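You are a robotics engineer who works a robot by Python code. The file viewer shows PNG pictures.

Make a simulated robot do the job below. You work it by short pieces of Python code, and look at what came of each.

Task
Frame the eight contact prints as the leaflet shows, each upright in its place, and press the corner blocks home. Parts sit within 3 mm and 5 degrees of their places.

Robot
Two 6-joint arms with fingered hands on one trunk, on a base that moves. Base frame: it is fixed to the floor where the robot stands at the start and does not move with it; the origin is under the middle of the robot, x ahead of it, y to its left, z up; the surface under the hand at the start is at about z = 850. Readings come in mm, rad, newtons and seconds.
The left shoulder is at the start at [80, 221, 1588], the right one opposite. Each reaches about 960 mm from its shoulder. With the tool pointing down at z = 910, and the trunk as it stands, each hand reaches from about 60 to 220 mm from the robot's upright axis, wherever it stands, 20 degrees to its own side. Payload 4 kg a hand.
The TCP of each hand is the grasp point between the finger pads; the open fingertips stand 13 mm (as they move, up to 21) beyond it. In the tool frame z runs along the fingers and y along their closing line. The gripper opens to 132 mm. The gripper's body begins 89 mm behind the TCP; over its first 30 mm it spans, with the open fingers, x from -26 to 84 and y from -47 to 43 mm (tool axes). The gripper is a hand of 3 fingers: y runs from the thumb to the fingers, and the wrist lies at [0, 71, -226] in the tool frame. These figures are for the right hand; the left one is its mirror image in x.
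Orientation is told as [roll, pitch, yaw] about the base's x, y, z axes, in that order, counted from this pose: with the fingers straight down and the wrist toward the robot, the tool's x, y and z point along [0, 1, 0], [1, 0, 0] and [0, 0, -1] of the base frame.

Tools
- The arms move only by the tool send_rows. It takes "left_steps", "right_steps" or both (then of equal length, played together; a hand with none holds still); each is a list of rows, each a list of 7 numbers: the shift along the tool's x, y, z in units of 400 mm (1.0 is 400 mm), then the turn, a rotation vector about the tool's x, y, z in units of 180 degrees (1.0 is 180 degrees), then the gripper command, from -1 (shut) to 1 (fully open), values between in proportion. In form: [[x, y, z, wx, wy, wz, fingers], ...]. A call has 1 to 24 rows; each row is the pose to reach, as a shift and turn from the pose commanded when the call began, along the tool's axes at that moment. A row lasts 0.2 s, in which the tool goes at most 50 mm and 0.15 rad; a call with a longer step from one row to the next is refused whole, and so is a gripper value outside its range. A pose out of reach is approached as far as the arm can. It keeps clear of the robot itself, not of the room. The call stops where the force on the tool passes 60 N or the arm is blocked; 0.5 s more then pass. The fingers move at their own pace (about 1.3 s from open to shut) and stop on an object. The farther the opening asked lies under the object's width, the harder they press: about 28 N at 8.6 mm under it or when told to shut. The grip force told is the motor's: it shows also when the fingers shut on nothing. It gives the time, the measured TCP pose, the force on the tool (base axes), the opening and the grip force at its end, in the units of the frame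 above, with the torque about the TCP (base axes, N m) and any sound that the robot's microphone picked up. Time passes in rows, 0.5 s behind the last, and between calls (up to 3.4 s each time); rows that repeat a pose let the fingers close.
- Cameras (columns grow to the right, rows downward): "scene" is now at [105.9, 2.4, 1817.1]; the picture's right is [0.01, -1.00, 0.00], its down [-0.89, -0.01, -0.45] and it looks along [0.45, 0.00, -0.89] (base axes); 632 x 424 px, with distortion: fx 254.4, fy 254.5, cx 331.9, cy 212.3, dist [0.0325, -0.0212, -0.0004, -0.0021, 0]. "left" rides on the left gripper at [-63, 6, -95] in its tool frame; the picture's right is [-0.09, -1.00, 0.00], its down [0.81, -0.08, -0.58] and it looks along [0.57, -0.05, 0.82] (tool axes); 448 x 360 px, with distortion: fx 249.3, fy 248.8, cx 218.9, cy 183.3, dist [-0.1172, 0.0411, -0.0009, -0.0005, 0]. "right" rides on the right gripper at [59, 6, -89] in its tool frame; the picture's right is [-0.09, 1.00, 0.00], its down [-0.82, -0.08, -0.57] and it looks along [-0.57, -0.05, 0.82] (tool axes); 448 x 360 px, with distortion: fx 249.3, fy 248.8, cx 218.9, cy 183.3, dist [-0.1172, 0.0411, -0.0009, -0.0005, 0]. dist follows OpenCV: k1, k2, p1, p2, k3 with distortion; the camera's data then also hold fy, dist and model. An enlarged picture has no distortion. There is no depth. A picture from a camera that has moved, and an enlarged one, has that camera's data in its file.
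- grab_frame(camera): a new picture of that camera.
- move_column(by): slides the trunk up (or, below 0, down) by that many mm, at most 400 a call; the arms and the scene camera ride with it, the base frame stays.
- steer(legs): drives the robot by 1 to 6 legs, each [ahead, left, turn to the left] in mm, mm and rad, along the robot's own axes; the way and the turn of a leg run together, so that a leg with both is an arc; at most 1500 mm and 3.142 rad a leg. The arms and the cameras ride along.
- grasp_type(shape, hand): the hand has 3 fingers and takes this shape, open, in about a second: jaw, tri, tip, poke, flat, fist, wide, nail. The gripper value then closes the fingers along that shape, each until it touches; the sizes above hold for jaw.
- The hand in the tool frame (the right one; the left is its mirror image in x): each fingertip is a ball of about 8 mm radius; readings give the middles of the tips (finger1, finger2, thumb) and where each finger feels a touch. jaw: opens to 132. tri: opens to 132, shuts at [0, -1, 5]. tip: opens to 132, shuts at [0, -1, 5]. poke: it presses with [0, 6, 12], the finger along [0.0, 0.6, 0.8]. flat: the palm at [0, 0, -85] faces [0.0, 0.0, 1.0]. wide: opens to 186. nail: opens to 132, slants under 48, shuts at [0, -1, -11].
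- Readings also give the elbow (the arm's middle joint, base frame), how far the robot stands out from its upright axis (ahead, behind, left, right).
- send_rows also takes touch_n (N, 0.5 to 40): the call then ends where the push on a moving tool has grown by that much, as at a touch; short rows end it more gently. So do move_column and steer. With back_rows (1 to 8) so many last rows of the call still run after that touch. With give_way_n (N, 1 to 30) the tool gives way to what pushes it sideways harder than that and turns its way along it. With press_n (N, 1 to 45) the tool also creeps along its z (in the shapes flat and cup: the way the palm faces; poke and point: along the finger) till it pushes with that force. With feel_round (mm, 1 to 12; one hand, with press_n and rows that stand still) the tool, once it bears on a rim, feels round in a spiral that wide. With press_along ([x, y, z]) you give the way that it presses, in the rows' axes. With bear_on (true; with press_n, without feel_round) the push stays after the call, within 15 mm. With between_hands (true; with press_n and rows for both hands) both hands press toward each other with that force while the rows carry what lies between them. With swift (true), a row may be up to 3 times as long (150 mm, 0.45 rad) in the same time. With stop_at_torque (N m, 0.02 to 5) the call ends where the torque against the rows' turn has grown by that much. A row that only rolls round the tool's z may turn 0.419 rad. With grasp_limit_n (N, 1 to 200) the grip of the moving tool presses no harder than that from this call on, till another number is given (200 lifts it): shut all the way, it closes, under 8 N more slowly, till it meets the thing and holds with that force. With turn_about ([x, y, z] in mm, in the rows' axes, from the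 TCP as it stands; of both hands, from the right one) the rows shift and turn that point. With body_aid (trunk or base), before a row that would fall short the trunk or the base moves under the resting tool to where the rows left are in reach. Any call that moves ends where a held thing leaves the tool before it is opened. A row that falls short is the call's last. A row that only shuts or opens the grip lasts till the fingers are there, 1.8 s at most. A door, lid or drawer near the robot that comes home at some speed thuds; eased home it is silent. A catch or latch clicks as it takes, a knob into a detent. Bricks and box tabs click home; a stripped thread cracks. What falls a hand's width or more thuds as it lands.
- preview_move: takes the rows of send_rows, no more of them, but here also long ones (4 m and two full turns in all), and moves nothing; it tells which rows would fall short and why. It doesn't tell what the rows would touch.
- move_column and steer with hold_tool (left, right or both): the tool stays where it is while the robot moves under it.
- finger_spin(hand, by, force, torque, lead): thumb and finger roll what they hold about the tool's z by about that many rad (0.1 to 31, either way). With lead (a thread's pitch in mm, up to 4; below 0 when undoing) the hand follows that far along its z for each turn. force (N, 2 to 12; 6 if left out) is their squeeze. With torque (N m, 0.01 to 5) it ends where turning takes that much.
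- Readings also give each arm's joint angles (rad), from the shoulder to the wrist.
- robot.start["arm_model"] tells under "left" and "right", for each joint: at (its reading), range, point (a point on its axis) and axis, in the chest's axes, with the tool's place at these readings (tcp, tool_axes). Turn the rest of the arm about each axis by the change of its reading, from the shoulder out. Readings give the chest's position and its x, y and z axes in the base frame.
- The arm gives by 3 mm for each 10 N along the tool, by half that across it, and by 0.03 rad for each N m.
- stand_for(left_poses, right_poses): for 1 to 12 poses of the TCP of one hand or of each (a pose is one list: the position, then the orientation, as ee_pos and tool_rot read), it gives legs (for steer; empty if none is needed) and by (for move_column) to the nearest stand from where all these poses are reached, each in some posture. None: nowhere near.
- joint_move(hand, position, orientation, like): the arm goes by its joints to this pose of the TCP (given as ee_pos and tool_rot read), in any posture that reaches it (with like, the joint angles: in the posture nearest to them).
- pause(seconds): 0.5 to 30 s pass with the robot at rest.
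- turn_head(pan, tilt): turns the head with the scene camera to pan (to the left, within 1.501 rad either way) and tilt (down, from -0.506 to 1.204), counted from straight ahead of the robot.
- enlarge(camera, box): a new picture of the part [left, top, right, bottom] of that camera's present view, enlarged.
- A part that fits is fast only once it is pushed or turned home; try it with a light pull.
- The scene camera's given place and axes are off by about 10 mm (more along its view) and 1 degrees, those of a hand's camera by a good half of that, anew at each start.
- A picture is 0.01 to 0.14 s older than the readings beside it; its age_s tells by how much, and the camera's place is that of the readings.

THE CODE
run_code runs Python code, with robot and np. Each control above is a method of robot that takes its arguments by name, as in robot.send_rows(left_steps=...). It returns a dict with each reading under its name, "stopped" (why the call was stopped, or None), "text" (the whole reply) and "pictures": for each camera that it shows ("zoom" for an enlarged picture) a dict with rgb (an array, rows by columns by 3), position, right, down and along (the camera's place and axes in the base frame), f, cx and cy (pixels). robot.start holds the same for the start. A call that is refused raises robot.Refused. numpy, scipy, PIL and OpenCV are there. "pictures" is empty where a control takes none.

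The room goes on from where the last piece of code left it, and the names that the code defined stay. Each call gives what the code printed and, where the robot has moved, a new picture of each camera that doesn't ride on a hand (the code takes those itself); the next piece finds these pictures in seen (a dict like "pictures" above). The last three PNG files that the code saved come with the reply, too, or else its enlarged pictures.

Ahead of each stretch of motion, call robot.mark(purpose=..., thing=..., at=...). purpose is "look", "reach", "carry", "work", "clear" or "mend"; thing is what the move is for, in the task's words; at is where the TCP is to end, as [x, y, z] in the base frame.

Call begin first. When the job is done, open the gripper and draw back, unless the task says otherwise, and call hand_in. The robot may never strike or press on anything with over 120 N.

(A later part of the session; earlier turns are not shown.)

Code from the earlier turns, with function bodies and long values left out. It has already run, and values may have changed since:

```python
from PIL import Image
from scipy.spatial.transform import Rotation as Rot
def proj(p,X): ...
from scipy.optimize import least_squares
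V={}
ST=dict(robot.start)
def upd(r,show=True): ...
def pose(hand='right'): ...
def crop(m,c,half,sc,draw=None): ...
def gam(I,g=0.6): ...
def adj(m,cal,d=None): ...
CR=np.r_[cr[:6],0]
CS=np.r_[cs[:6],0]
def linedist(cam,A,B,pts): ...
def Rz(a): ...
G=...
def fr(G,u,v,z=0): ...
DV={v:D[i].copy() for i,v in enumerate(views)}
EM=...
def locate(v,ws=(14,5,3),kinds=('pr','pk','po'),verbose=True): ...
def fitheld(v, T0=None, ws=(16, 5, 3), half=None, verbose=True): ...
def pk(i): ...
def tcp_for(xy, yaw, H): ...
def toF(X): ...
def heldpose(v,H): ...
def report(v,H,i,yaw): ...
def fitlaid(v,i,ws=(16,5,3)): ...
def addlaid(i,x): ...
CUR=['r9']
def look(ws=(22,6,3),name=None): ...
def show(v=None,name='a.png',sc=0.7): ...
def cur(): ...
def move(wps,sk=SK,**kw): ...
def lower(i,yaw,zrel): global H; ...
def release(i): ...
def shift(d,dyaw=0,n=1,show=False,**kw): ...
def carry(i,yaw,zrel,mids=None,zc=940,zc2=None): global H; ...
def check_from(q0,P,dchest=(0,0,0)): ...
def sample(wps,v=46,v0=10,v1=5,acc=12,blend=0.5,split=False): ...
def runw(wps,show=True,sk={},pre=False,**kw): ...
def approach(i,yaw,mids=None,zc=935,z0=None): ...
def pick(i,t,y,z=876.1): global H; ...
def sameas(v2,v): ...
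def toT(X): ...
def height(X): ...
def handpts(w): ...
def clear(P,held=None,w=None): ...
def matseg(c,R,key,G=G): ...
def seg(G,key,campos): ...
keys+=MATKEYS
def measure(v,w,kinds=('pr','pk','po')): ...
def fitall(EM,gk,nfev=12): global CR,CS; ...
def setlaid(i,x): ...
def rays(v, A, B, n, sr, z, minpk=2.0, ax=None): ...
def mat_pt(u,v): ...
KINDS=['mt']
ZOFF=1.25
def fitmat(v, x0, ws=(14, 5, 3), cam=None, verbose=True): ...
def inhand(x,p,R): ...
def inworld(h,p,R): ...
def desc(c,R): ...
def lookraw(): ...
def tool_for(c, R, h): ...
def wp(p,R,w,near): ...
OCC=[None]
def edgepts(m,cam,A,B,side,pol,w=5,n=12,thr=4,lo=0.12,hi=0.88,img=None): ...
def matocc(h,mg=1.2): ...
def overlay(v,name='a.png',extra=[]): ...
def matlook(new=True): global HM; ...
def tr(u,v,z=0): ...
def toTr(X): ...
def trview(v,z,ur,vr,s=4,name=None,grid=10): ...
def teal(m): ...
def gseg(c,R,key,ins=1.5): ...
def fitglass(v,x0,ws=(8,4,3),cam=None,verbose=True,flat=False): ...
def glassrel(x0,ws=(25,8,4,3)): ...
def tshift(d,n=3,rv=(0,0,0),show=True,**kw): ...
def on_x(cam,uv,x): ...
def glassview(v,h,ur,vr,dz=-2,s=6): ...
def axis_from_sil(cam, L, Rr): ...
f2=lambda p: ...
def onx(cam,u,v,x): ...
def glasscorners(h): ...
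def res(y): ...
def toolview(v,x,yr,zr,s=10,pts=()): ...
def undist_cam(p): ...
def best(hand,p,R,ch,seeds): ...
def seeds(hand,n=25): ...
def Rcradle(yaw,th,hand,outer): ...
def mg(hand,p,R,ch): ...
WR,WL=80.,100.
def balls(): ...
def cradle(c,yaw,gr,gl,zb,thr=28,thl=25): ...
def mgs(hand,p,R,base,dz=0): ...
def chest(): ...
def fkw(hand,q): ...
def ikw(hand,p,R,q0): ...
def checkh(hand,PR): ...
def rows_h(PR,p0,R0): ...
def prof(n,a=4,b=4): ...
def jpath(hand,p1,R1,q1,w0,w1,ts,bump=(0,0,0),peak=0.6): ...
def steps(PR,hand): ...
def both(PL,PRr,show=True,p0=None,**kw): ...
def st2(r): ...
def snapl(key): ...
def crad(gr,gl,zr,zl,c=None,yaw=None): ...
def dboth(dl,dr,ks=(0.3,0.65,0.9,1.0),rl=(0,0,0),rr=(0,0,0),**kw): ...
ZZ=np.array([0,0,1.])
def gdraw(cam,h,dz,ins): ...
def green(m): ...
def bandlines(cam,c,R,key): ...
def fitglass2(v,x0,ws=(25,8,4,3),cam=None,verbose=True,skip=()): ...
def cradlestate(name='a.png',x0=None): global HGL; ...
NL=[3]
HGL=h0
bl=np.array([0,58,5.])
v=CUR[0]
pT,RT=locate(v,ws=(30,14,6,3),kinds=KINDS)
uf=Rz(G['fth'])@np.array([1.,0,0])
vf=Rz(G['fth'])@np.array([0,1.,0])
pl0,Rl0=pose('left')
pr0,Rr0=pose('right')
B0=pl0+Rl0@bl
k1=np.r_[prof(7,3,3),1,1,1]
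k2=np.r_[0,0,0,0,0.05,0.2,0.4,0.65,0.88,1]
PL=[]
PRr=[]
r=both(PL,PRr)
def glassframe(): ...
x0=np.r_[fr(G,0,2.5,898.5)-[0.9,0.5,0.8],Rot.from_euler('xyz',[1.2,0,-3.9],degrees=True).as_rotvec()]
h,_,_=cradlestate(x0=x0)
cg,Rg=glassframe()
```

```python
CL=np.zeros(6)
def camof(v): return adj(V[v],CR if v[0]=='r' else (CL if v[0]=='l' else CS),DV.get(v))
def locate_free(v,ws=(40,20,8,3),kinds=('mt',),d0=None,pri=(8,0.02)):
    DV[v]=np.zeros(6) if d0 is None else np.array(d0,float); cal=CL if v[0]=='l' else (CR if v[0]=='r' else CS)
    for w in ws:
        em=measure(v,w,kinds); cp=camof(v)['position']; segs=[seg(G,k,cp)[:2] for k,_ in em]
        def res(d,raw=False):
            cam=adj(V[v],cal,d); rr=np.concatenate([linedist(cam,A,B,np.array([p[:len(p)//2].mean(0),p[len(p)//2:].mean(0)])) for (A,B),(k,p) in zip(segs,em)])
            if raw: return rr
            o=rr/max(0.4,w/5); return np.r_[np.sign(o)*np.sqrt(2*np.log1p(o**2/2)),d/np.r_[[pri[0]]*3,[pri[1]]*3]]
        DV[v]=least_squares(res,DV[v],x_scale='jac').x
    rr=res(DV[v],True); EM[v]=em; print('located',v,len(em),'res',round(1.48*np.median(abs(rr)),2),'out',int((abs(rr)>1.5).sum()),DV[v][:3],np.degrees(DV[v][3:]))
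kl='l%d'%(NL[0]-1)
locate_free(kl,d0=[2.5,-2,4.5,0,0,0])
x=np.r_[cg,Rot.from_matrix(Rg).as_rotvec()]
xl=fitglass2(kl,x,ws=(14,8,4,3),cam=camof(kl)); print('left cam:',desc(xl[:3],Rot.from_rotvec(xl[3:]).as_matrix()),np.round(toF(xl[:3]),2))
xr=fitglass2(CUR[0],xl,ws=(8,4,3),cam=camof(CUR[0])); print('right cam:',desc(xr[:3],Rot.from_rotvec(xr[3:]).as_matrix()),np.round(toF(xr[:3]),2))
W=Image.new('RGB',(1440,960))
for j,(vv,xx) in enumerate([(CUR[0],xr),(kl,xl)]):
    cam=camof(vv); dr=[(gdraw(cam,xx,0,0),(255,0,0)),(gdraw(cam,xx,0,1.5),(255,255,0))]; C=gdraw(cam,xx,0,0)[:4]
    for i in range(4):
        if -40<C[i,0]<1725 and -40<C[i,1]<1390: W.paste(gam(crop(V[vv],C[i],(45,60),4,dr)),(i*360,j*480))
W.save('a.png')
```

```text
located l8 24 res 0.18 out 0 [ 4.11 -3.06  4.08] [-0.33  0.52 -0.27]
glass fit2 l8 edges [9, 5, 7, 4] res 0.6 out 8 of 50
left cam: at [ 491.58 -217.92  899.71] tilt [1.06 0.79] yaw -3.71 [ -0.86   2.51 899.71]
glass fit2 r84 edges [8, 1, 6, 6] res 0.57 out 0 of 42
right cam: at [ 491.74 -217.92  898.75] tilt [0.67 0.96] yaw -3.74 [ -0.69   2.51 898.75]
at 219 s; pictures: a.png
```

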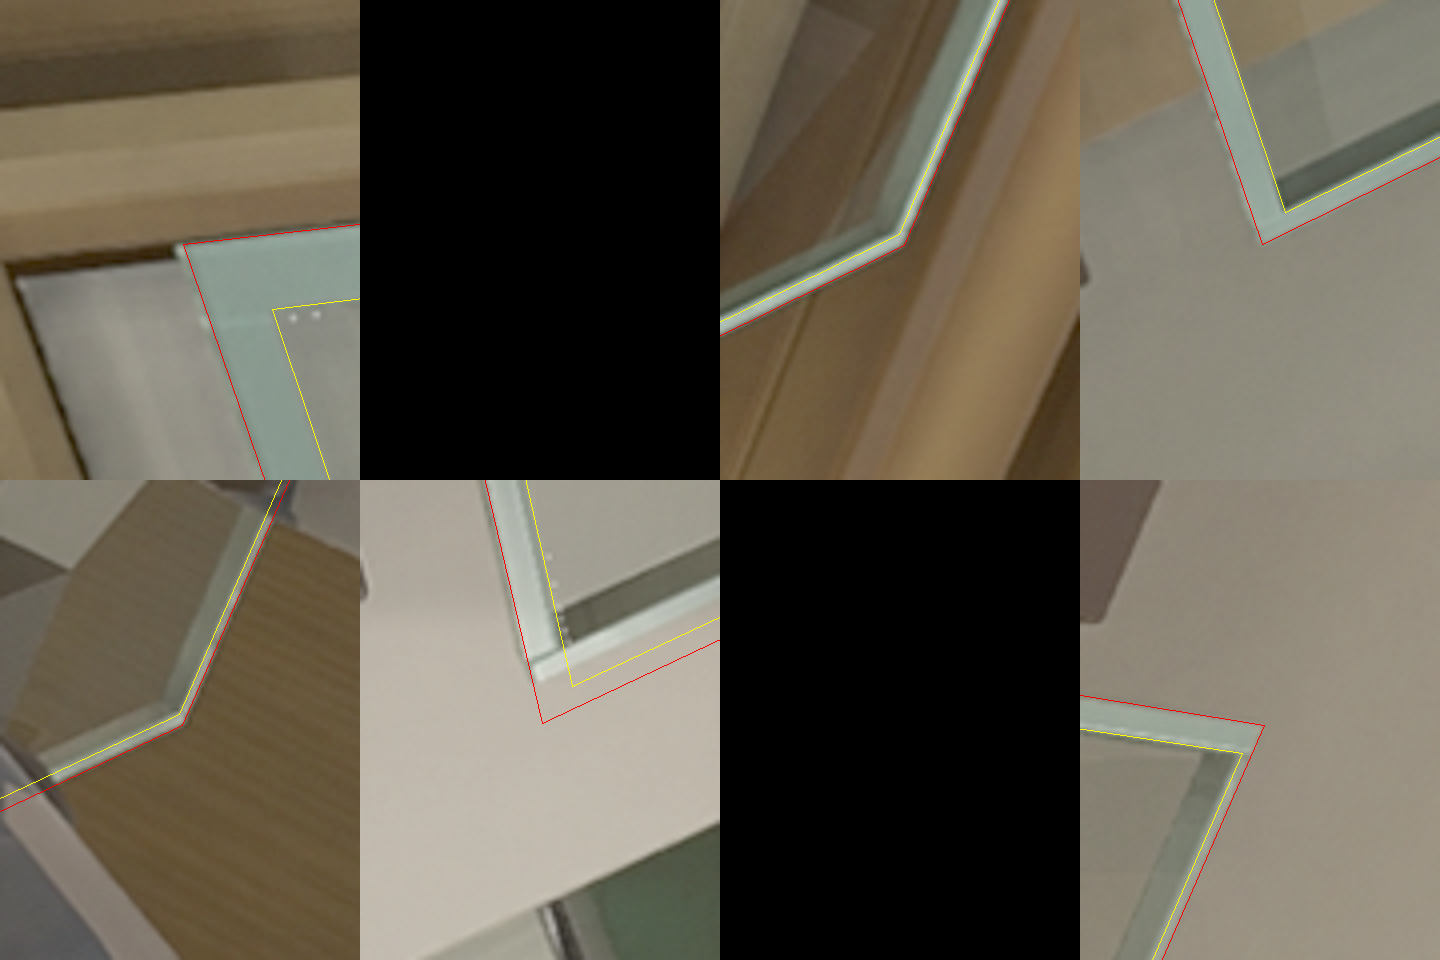

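```python
pl0,Rl0=pose('left'); pr0,Rr0=pose('right')
k1=[0.4,0.8,1,1,1,1,1,1]; k2=[0,0.5,1.7,3.1,4.5,6,8,10]
PL=[(pl0+(uf*1.0-ZZ*2.3)*a,Rl0,WL) for a in k1]; PRr=[(pr0+(uf*0.2-ZZ*2.0)*a-vf*b,Rr0,WR) for a,b in zip(k1,k2)]
robot.mark(purpose='carry',thing='glass',at=[float(a) for a in np.round(PRr[-1][0])])
r=both(PL,PRr); print(r['text'][-300:])
x0=np.r_[fr(G,0,-1,883.5)-[0.3,0.5,0],Rot.from_euler('xyz',[4.8,0,-3.87],degrees=True).as_rotvec()]
h,_,_=cradlestate(x0=x0); cg,Rg=glassframe()
show(None,'b.png',0.8)
```

```text
t 221.1 stop None
  left [496.1, -129.1, 921.9] [-1.72 33.92 85.2 ] F [-0.3, 1.0, -0.3] mean None T [0.01, -0.04, -0.02] w 100.5 gf 0.1 tips [[-12.1, 58.9, 5.1], [12.0, 59.1, 5.3], [-0.3, -58.8, 4.4]] touch [[-11.5, 51.9, 3.0], None, None]
  right [486.2, -324.4, 908.6] [ -0.29 -28.3   86.34] F [1.2, 0.3, -0.1] mean None T [0.01, 0.0, 0.0] w 80.6 gf 0.0 tips [[11.5, 47.9, 4.7], [-11.5, 46.9, 6.0], [-0.6, -49.2, 4.2]] touch None
   [] [-195.8, -212.0, 1421.6] [-202.5, -213.9, -0.07]
-1.571]
trunk travel left (down, up): [-674.0, 166.0]
robot x, y, heading: [-202.5, -213.9, -0.07]
stands out: [777.0, 290.0, 367.0, 304.0]
chest position: [-195.8, -212.0, 1421.6]
chest axes: [[0.9976, -0.069, -0.0038], [0.069, 0.9976, -0.0006], [0.0039, 0.0003, 1.0]]
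head pan, tilt: [0.007, 1.098]
glass fit2 r85 edges [8, 3, 7, 6] res 0.47 out 2 of 48
glass at [ 491.68 -222.93  885.42] tilt [4.62 1.29] yaw -3.71
   right 2 ball in glass frame (z from top) [   1.8 -142.7    9. ]
   left 0 ball in glass frame (z from top) [ 11.4 139.5 -10.1]
   left 1 ball in glass frame (z from top) [-12.6 139.5 -11.5]
located r85 edges 23 res 0.17 out 0 D [ 0.04  1.02 -0.35] [-0.07  0.03  0.01] | tool [ 485.72 -322.68  910.22] [ -0.3  -28.29  86.37] read [ 486.2 -324.4  908.6]
glass (model) at [ 491.65 -222.05  884.86] tilt [4.55 1.31] yaw -3.70 frame coords [ -0.52  -1.62 884.86]
 bottom corners [[-74.0, -135.8, 873.9], [73.1, -135.4, 870.5], [-74.2, 132.4, 895.2], [72.8, 132.9, 891.8]]
 thumb ball [   0.9 -144.5  884.2] left balls [[10.1, 139.1, 886.7], [-14.0, 139.2, 885.8]]
at 221 s; pictures: scene, a.png, b.png
```

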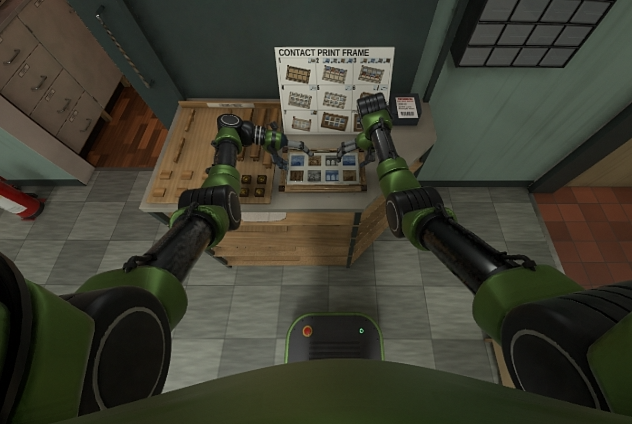

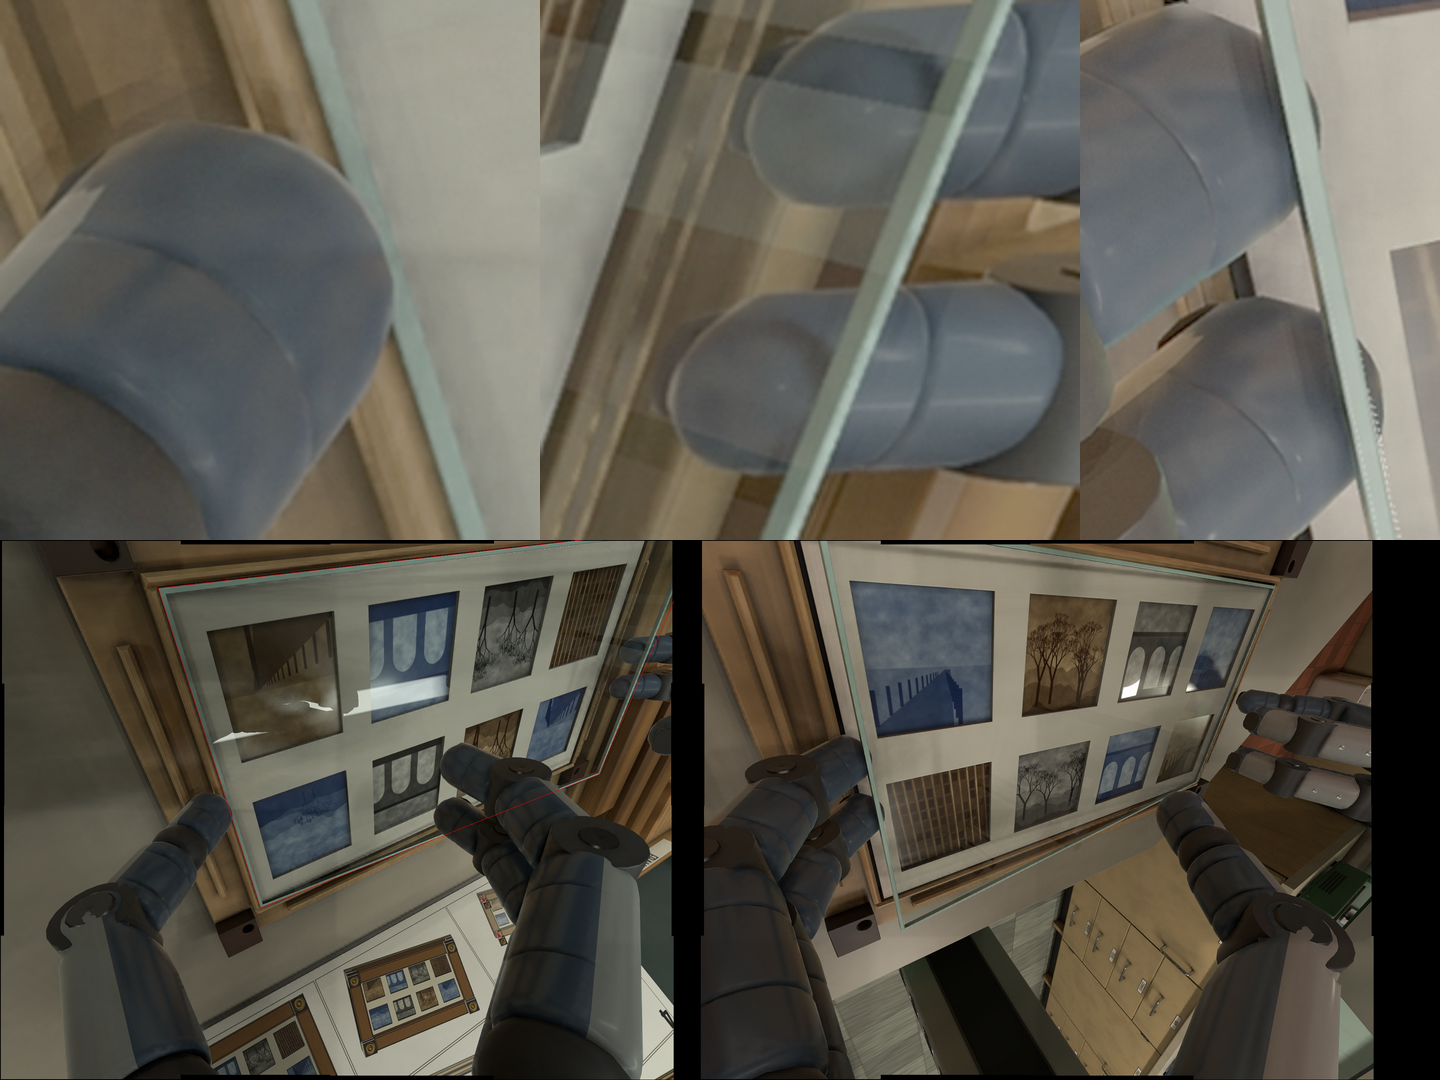

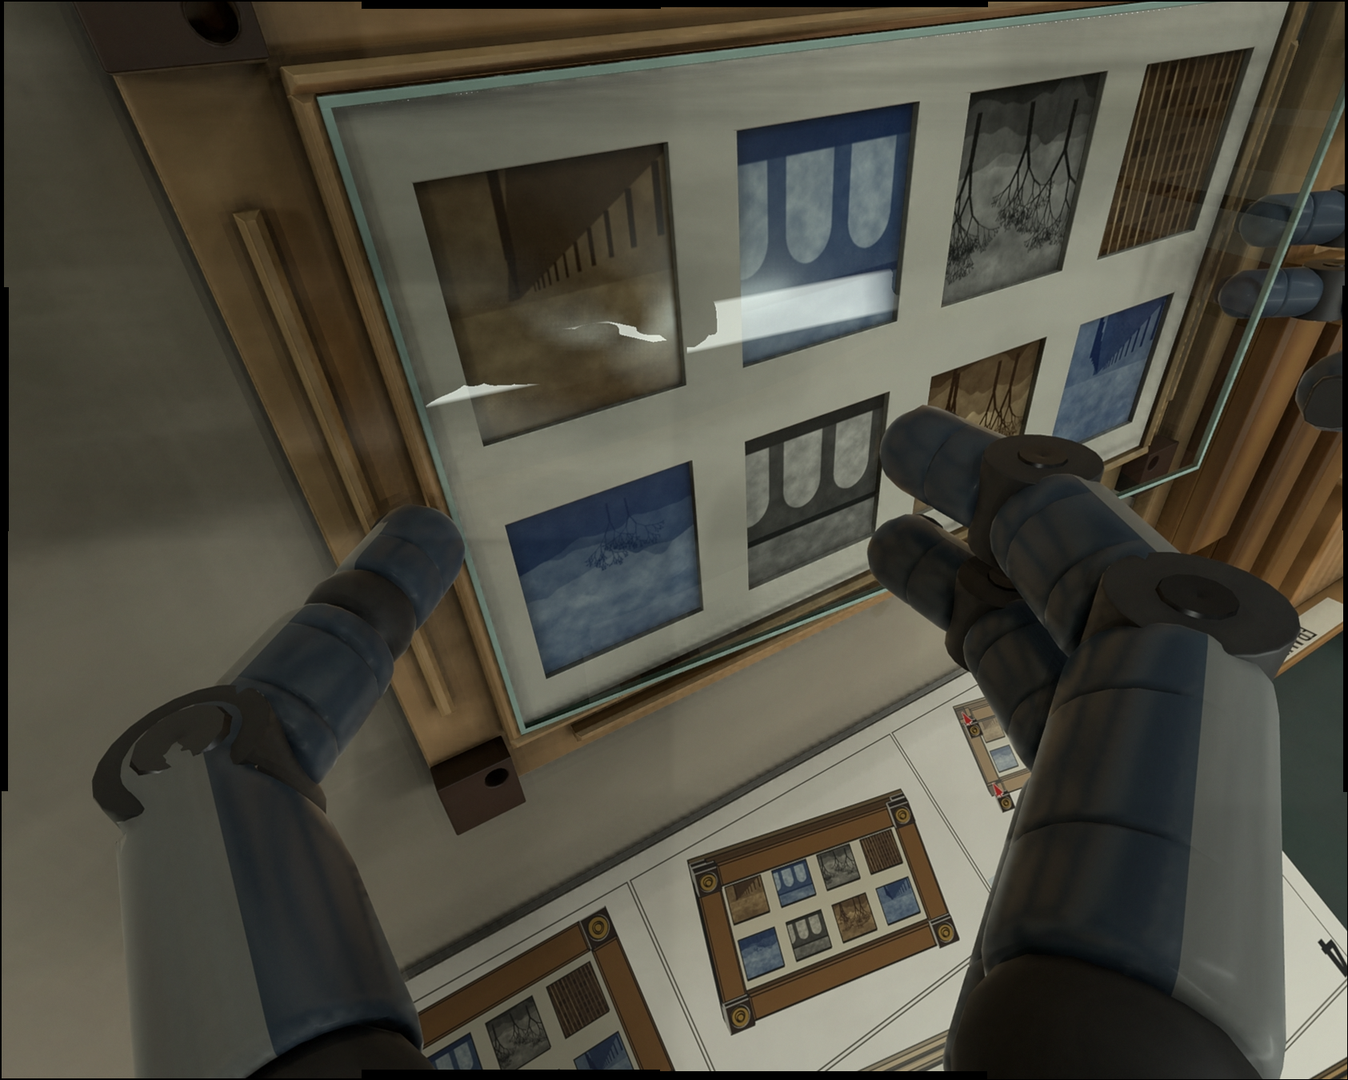

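```python
v=CUR[0]; cam=camof(v)
def fdraw(cam,hu,hv,z): return proj(cam,[fr(G,a*hu,b*hv,z) for a,b in[(-1,-1),(-1,1),(1,1),(1,-1),(-1,-1)]])
W=Image.new('RGB',(1440,1080))
for i,P in enumerate([fr(G,-72,-133,872),fr(G,72,-133,872)]):
    c_=proj(cam,P)[0]
    W.paste(gam(crop(V[v],c_,(72,54),5)),(i*720,0))
    W.paste(gam(crop(V[v],c_,(72,54),5,[(fdraw(cam,74.45,135.45,871.3),(255,0,0)),(fdraw(cam,75.45,136.45,872.3),(255,255,0)),(fdraw(cam,78,139,872.3),(0,255,0))])),(i*720,540))
W.save('a.png')
kl='l%d'%(NL[0]-1); locate_free(kl,d0=DV['l8'])
xl=fitglass2(kl,np.r_[cg,Rot.from_matrix(Rg).as_rotvec()],ws=(8,4,3),cam=camof(kl)); Rl=Rot.from_rotvec(xl[3:]).as_matrix()
print(desc(xl[:3],Rl),np.round([toF(xl[:3]+Rl@[a*73.55,b*134.53,-2]) for a,b in[(-1,-1),(1,-1),(-1,1),(1,1)]],1).tolist())
```

```text
located l9 23 res 0.24 out 3 [ 2.47 -2.39  4.68] [-0.42  0.39 -0.3 ]
glass fit2 l9 edges [10, 5, 8, 5] res 1.01 out 14 of 56
at [ 491.58 -221.6   884.34] tilt [ 4.98 -0.19] yaw -3.72 [[-73.8, -135.2, 870.4], [73.3, -134.8, 870.9], [-74.5, 132.8, 893.8], [72.6, 133.2, 894.3]]
at 221 s; pictures: a.png
```

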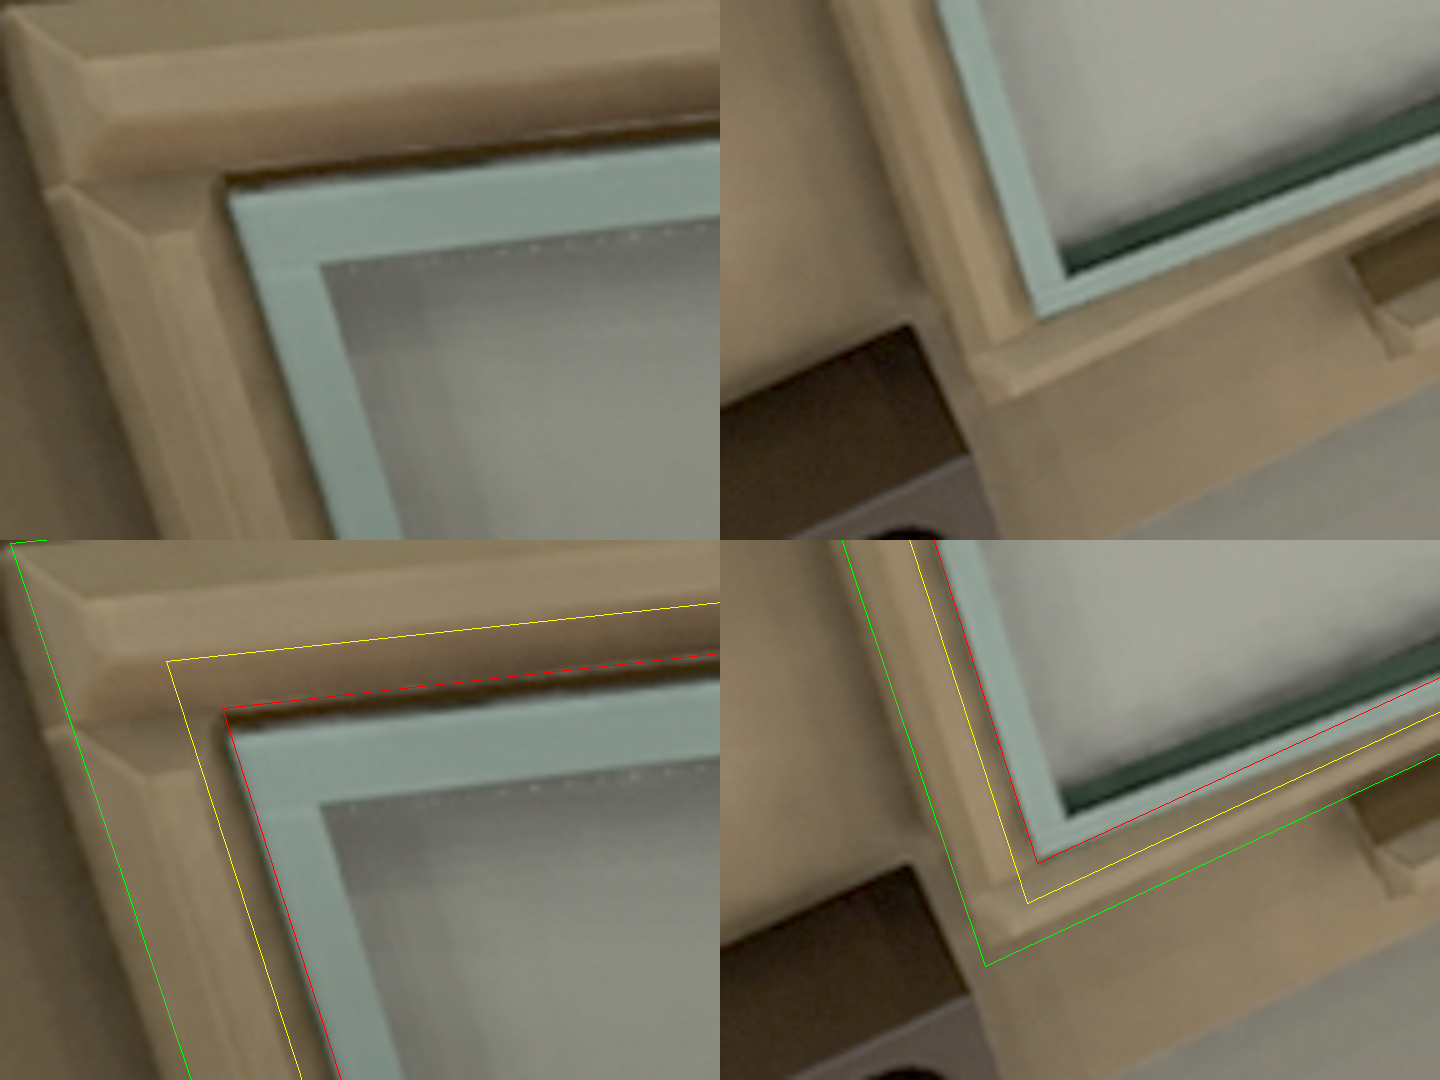

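```python
pl0,Rl0=pose('left')
PL=[(pl0+uf*a+vf*b-ZZ*c_,Rl0,WL) for a,b,c_ in[(0.5,0.2,0.6),(0.9,1.0,1.2),(0.9,2.0,1.9),(0.9,3.2,2.5),(0.9,4.6,2.8),(0.9,6.3,2.8),(0.9,8.5,2.8)]]
robot.mark(purpose='carry',thing='glass',at=[float(a) for a in np.round(PL[-1][0])])
r=upd(robot.send_rows(left_steps=rows_h(PL,pl0,Rl0)),False); st2(r); print([l for l in r['text'].split('\n') if not l.startswith(('left','right','time','trunk','robot','stands','chest','head'))])
x0=np.r_[fr(G,0,-0.5,872.2),Rot.from_euler('xyz',[0,0,-3.87],degrees=True).as_rotvec()]
v=lookraw(); locate(v,ws=(14,6,3),kinds=KINDS); kl='l%d'%NL[0]; NL[0]+=1; snapl(kl); locate_free(kl,d0=DV['l9'])
for k in(v,kl):
    xl=fitglass2(k,x0,ws=(10,4,3),cam=camof(k)); Rl=Rot.from_rotvec(xl[3:]).as_matrix()
    print(desc(xl[:3],Rl),np.round([toF(xl[:3]+Rl@[a*73.55,b*134.53,-2]) for a,b in[(-1,-1),(1,-1),(-1,1),(1,1)]],1).tolist())
show(kl,'a.png',0.8); show(v,'b.png',0.8)
```

```text
t 223.2 stop None
  left [497.8, -120.4, 917.6] [-1.72 33.92 85.2 ] F [-0.1, -0.1, 0.1] mean None T [0.01, 0.02, 0.01] w 101.0 gf 0.2 tips [[-12.8, 57.7, 5.1], [12.1, 57.6, 6.0], [-0.3, -58.8, 4.4]] touch None
  right [485.8, -324.7, 908.5] [ -0.4 -28.3  86.4] F [0.0, -0.9, -0.9] mean None T [0.02, -0.01, 0.02] w 80.6 gf 0.1 tips [[11.5, 47.9, 4.7], [-11.5, 46.9, 6.0], [-0.6, -49.2, 4.2]] touch None
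   [] [-195.9, -212.0, 1421.6] [-202.5, -213.9, -0.07]
[]
located r86 edges 22 res 0.36 out 14 D [-0.02  0.89 -0.29] [-0.02 -0.02  0.  ] | tool [ 485.74 -322.73  910.37] [ -0.35 -28.35  86.39] read [ 485.8 -324.7  908.5]
located l10 25 res 0.41 out 16 [ 3.72 -1.66  5.23] [-0.37  0.51 -0.34]
glass fit2 r86 edges [8, 4, 8, 6] res 0.57 out 13 of 52
at [ 491.8  -221.3   873.43] tilt [0.08 0.61] yaw -3.72 [[-73.6, -135.6, 872.0], [73.5, -135.2, 870.5], [-74.3, 133.5, 872.4], [72.8, 133.9, 870.8]]
glass fit2 l10 edges [10, 6, 6, 4] res 0.93 out 5 of 52
at [ 491.89 -221.12  873.82] tilt [-0.05 -0.1 ] yaw -3.78 [[-73.7, -135.3, 871.8], [73.4, -135.1, 872.1], [-74.1, 133.8, 871.6], [73.0, 134.0, 871.8]]
at 223 s; pictures: scene, a.png, b.png
```

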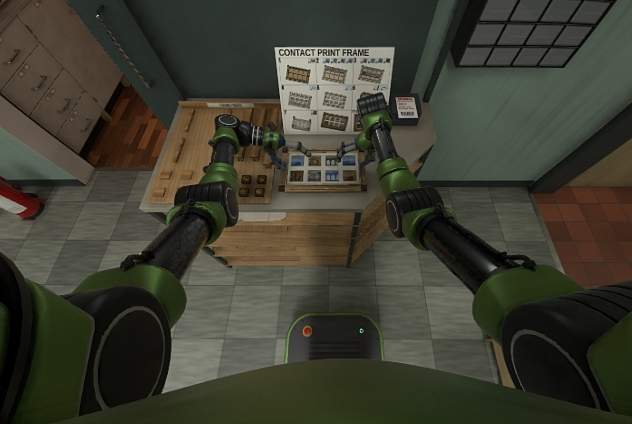

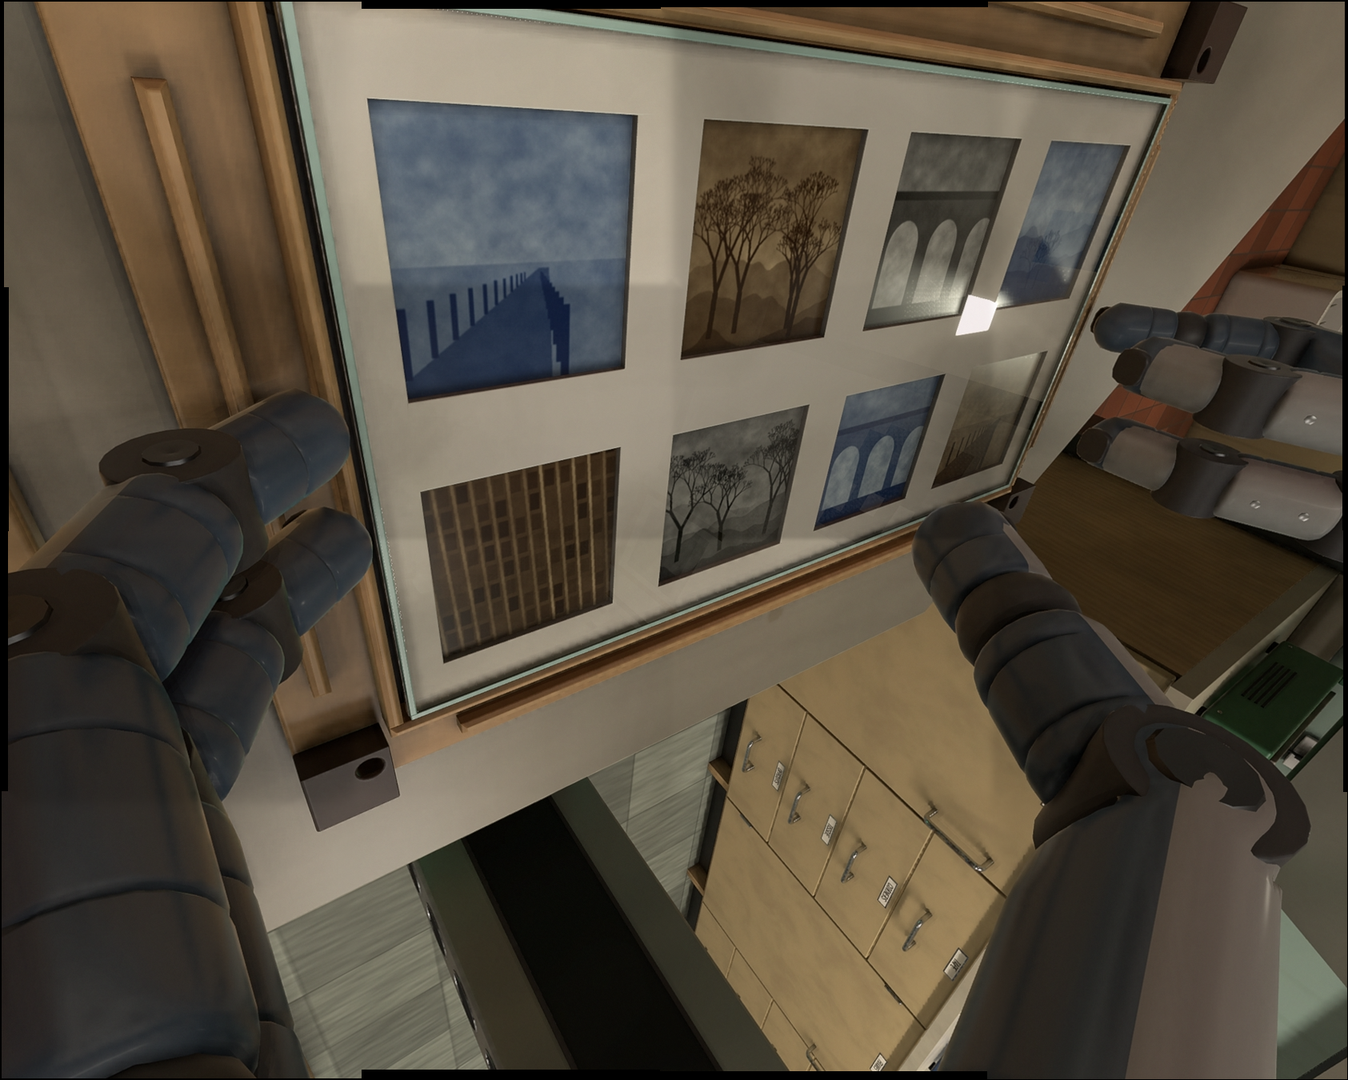

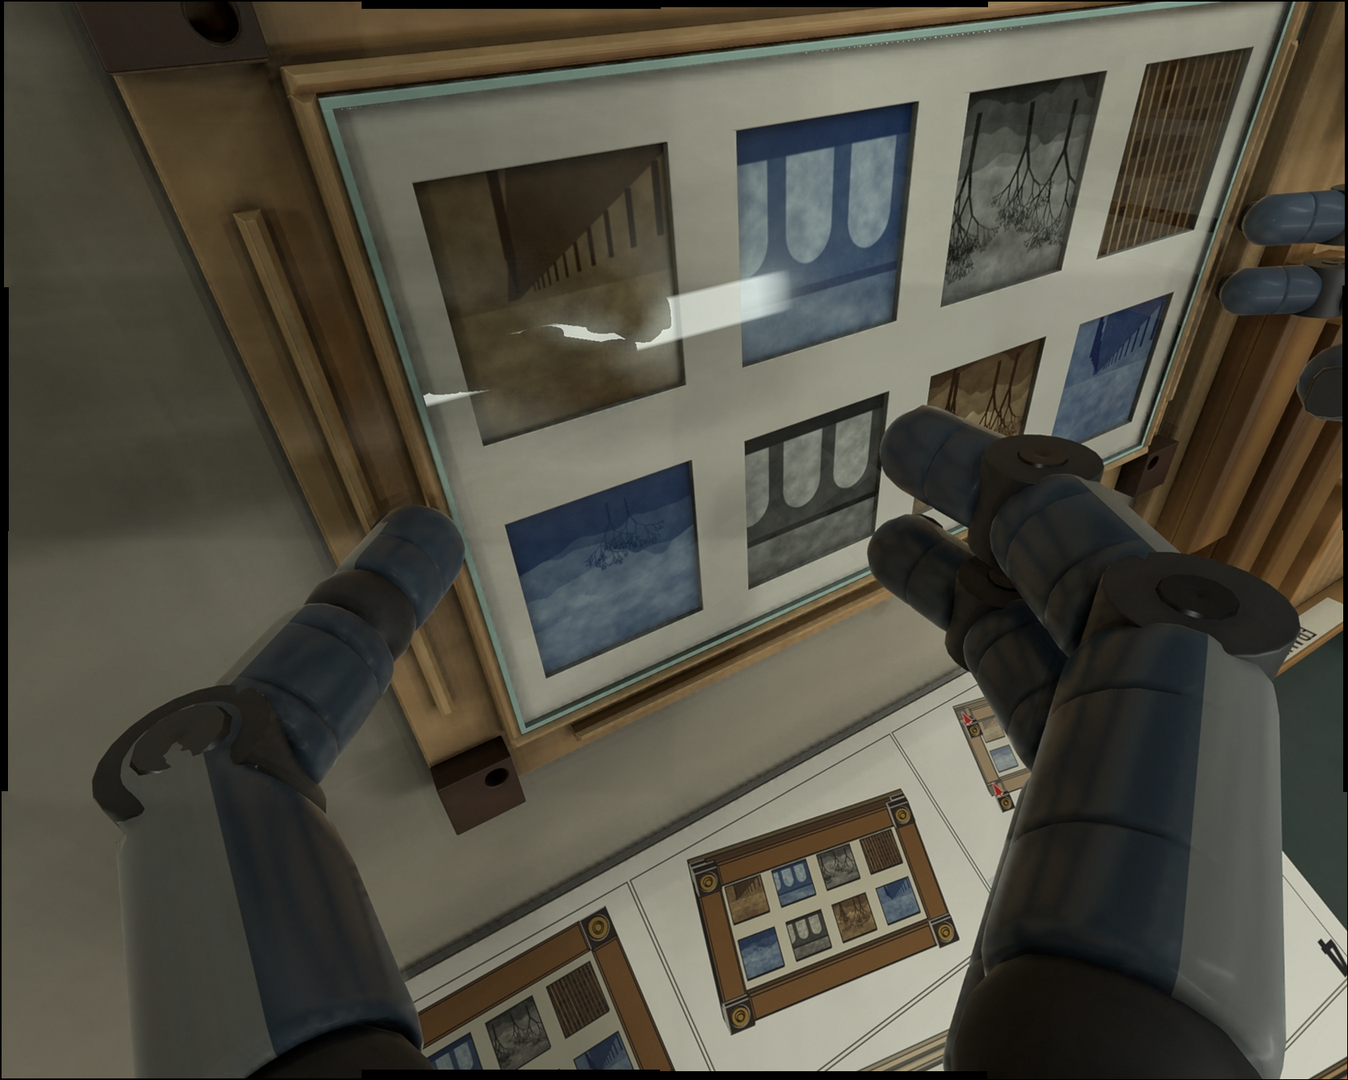

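```python
print([k for k in keys if k[0]=='mt'][:8],len([k for k in keys if k[0]=='mt']))
for k in V:
    if k[0]=='r':
        c_=camof(k); pts=np.array([tr(100,-162,875),tr(100,-221,875),tr(0,-273,875),tr(165,-273,875),tr(-40,-162,875),tr(220,-162,875)]); 
        d_=(pts-c_['position'])@c_['along']; uv=proj(c_,pts); ok=(d_>30)&(uv[:,0]>0)&(uv[:,0]<1685)&(uv[:,1]>0)&(uv[:,1]<1350)
        if ok.sum()>=3: print(k,ok.astype(int),np.round(c_['position']),np.round(np.linalg.norm(pts-c_['position'],axis=1).min()),k in DV and bool(np.any(DV[k])))
show('r61','a.png',0.8); show('r1','b.png',0.8)
```

```text
[('mt', 'o', 0, (0.0, 0.25)), ('mt', 'o', 0, (0.25, 0.5)), ('mt', 'o', 0, (0.5, 0.75)), ('mt', 'o', 0, (0.75, 1.0)), ('mt', 'o', 1, (0.0, 0.5)), ('mt', 'o', 1, (0.5, 1.0)), ('mt', 'o', 2, (0.0, 0.25)), ('mt', 'o', 2, (0.25, 0.5))] 44
r19 [0 1 1 1 0 0] [ 513. -329. 1005.] 349.0 True
r43 [1 1 1 1 0 1] [ 393. -107. 1008.] 256.0 True
r44 [1 1 1 1 0 0] [ 393. -109.  994.] 250.0 True
r45 [1 1 1 1 0 0] [ 392. -109.  994.] 250.0 True
r57 [1 1 1 1 1 1] [ 447. -315. 1031.] 368.0 True
r58 [1 1 1 1 1 0] [ 448. -316.  995.] 354.0 True
r59 [0 1 1 1 0 0] [ 448. -315.  989.] 352.0 True
r60 [0 1 1 1 0 0] [ 448. -315.  989.] 352.0 True
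r83 [1 1 1 1 1 1] [ 408. -345. 1030.] 409.0 True
r84 [1 1 1 1 0 1] [ 410. -355. 1009.] 408.0 True
r85 [1 1 1 1 0 1] [ 410. -364. 1006.] 416.0 True
r86 [1 1 1 1 0 1] [ 410. -364. 1006.] 416.0 True
at 223 s; pictures: a.png, b.png
```

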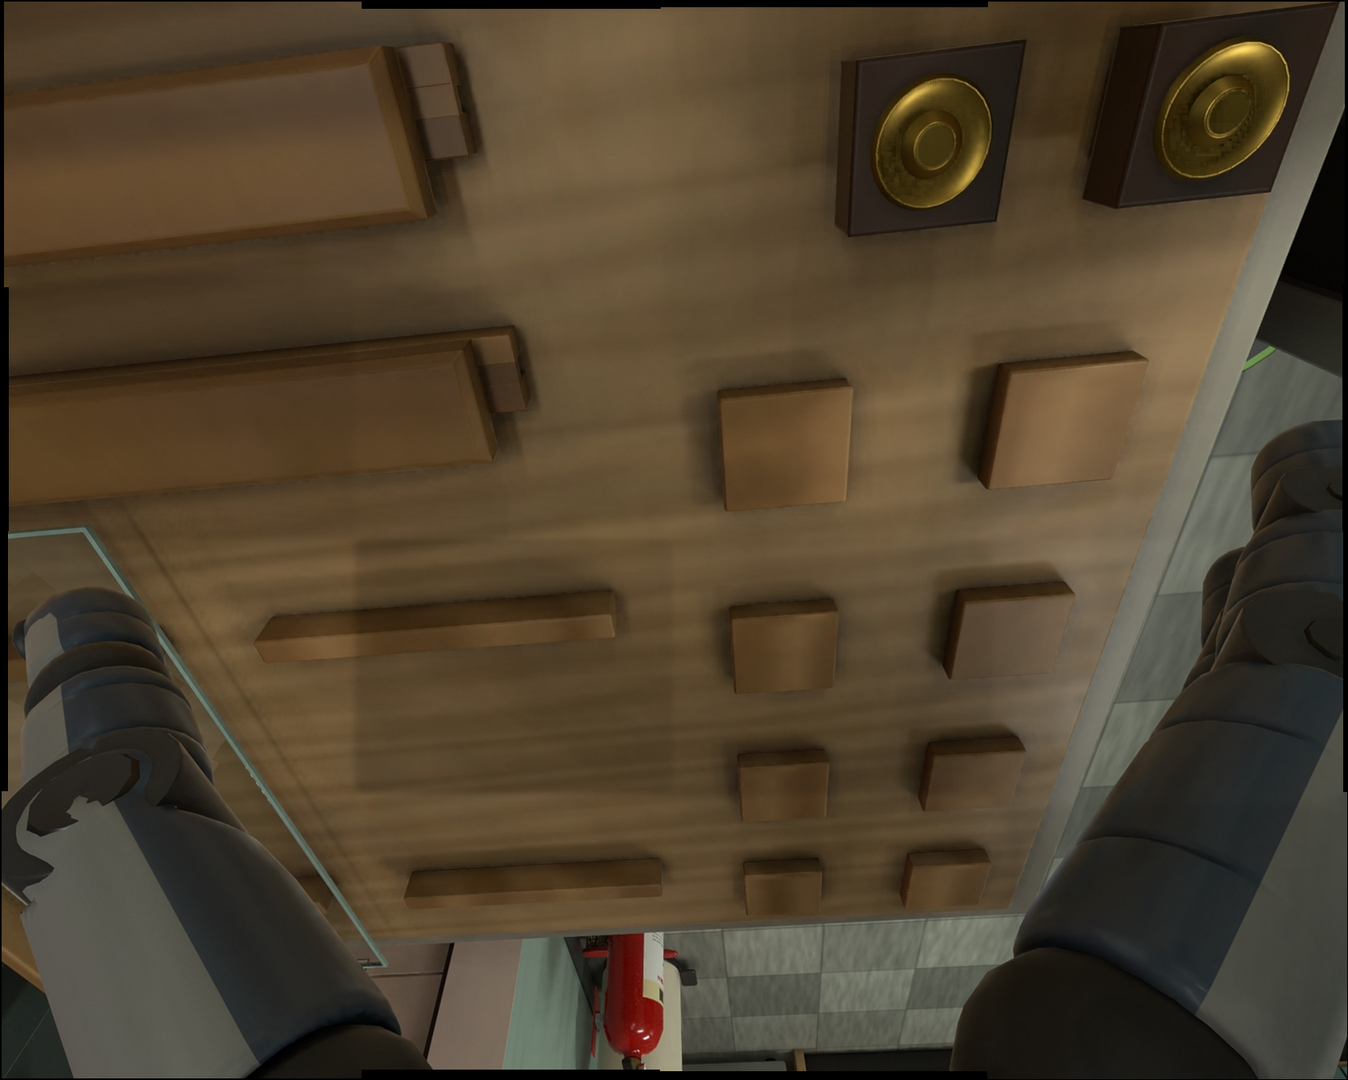

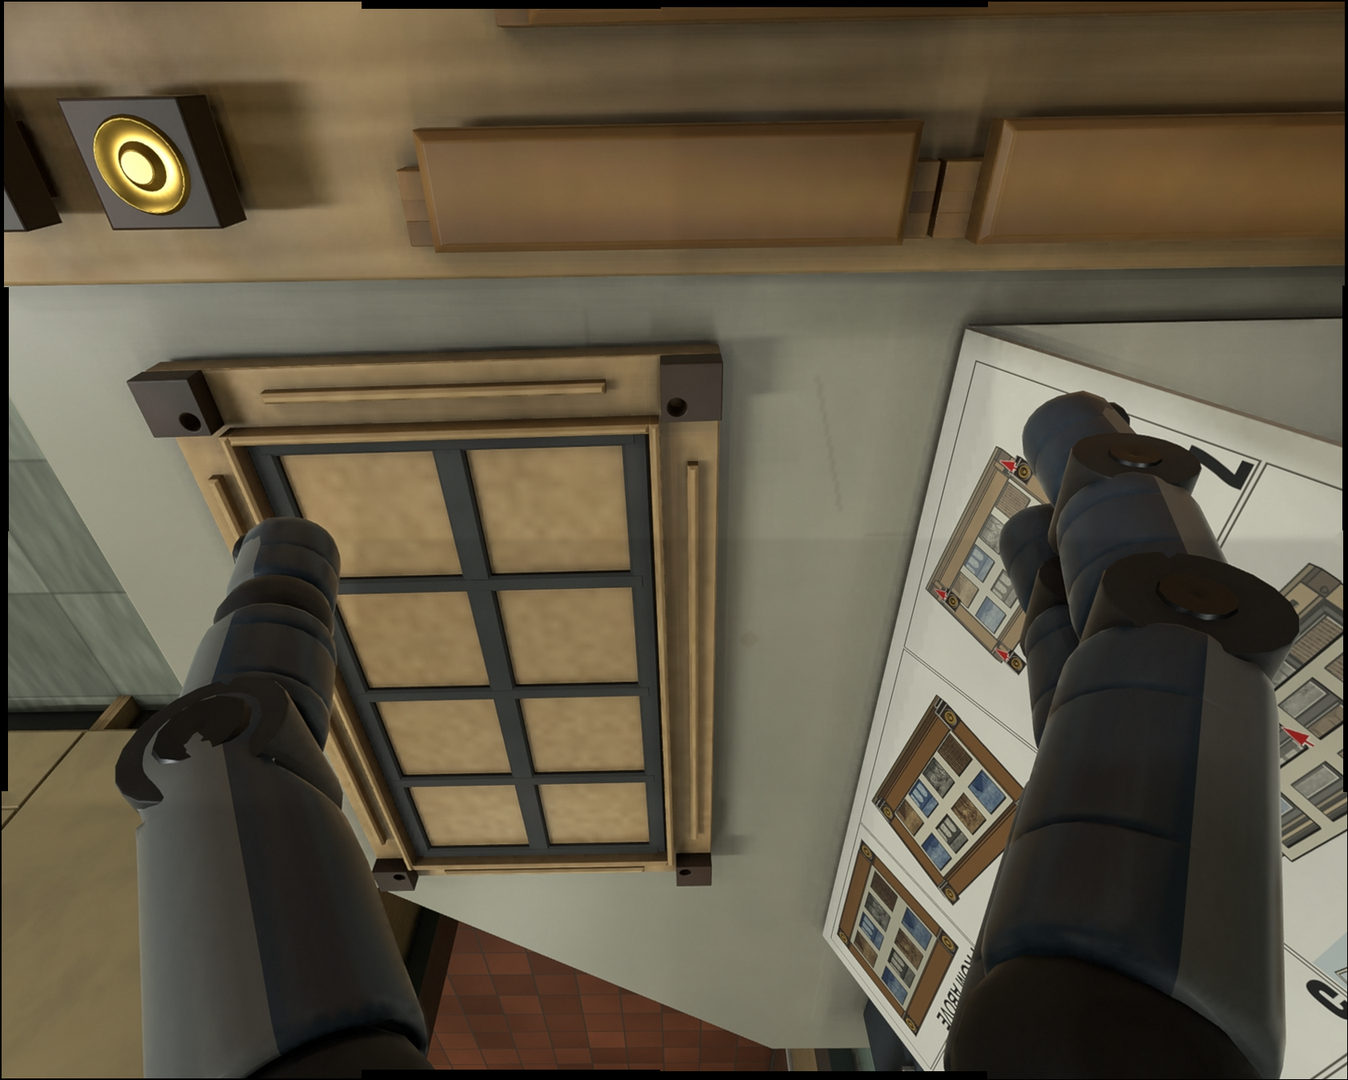

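```python
keys[:]=[k for k in keys if not(k[0]=='mt' and k[1]=='o')]
for k in['r1','r2','r3','r4','r5','r6','r7','r8','r9','r61','r62']: print(k,np.round(camof(k)['position']),np.round(camof(k)['along'],2),np.round(DV.get(k,np.zeros(6))[:3],1))
W=Image.new('RGB',(1440,1080))
W.paste(gam(crop(V['r61'],(530,160),(120,135),3)),(0,0)); W.paste(gam(crop(V['r1'],(1180,230),(120,90),3)),(720,0)); W.paste(gam(crop(V['r1'],(540,235),(120,90),3)),(720,540)); W.paste(gam(crop(V['r61'],(610,490),(120,45),3)),(0,810))
W.save('a.png')
W=Image.new('RGB',(1348,1080))
for i,k in enumerate(['r7','r8','r9','r43']): W.paste(gam(Image.fromarray(V[k]['rgb'])).resize((674,540),Image.LANCZOS),((i%2)*674,(i//2)*540))
W.save('b.png')
```

```text
r1 [ 590.   14. 1092.] [-0.06 -0.57 -0.82] [-0.1 -1.  -0. ]
r2 [ 572.  274. 1158.] [-0.57  0.09 -0.82] [ 0.2 -0.8  0.6]
r3 [ 571.  274. 1064.] [-0.57  0.09 -0.82] [ 0.7 -0.3 -1. ]
r4 [ 574.  279. 1003.] [-0.57  0.1  -0.82] [-0.4  0.1  0.2]
r5 [572. 278. 983.] [-0.56  0.11 -0.82] [ 0.  -0.3  0.4]
r6 [572. 278. 983.] [-0.56  0.11 -0.82] [-0.3  0.   0.4]
r7 [ 608. -134. 1008.] [-0.56  0.09 -0.82] [-0.3 -0.3 -0.6]
r8 [ 606. -134.  993.] [-0.56  0.09 -0.82] [-0.5  0.3 -0.4]
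r9 [ 605. -135.  992.] [-0.56  0.09 -0.82] [ 0.1 -0.3 -0.9]
r61 [ 506.   41. 1042.] [ 0.11  0.56 -0.82] [0. 0. 0.]
r62 [ 730.  176. 1010.] [ 0.11  0.56 -0.82] [0. 0. 0.]
at 223 s; pictures: a.png, b.png
```

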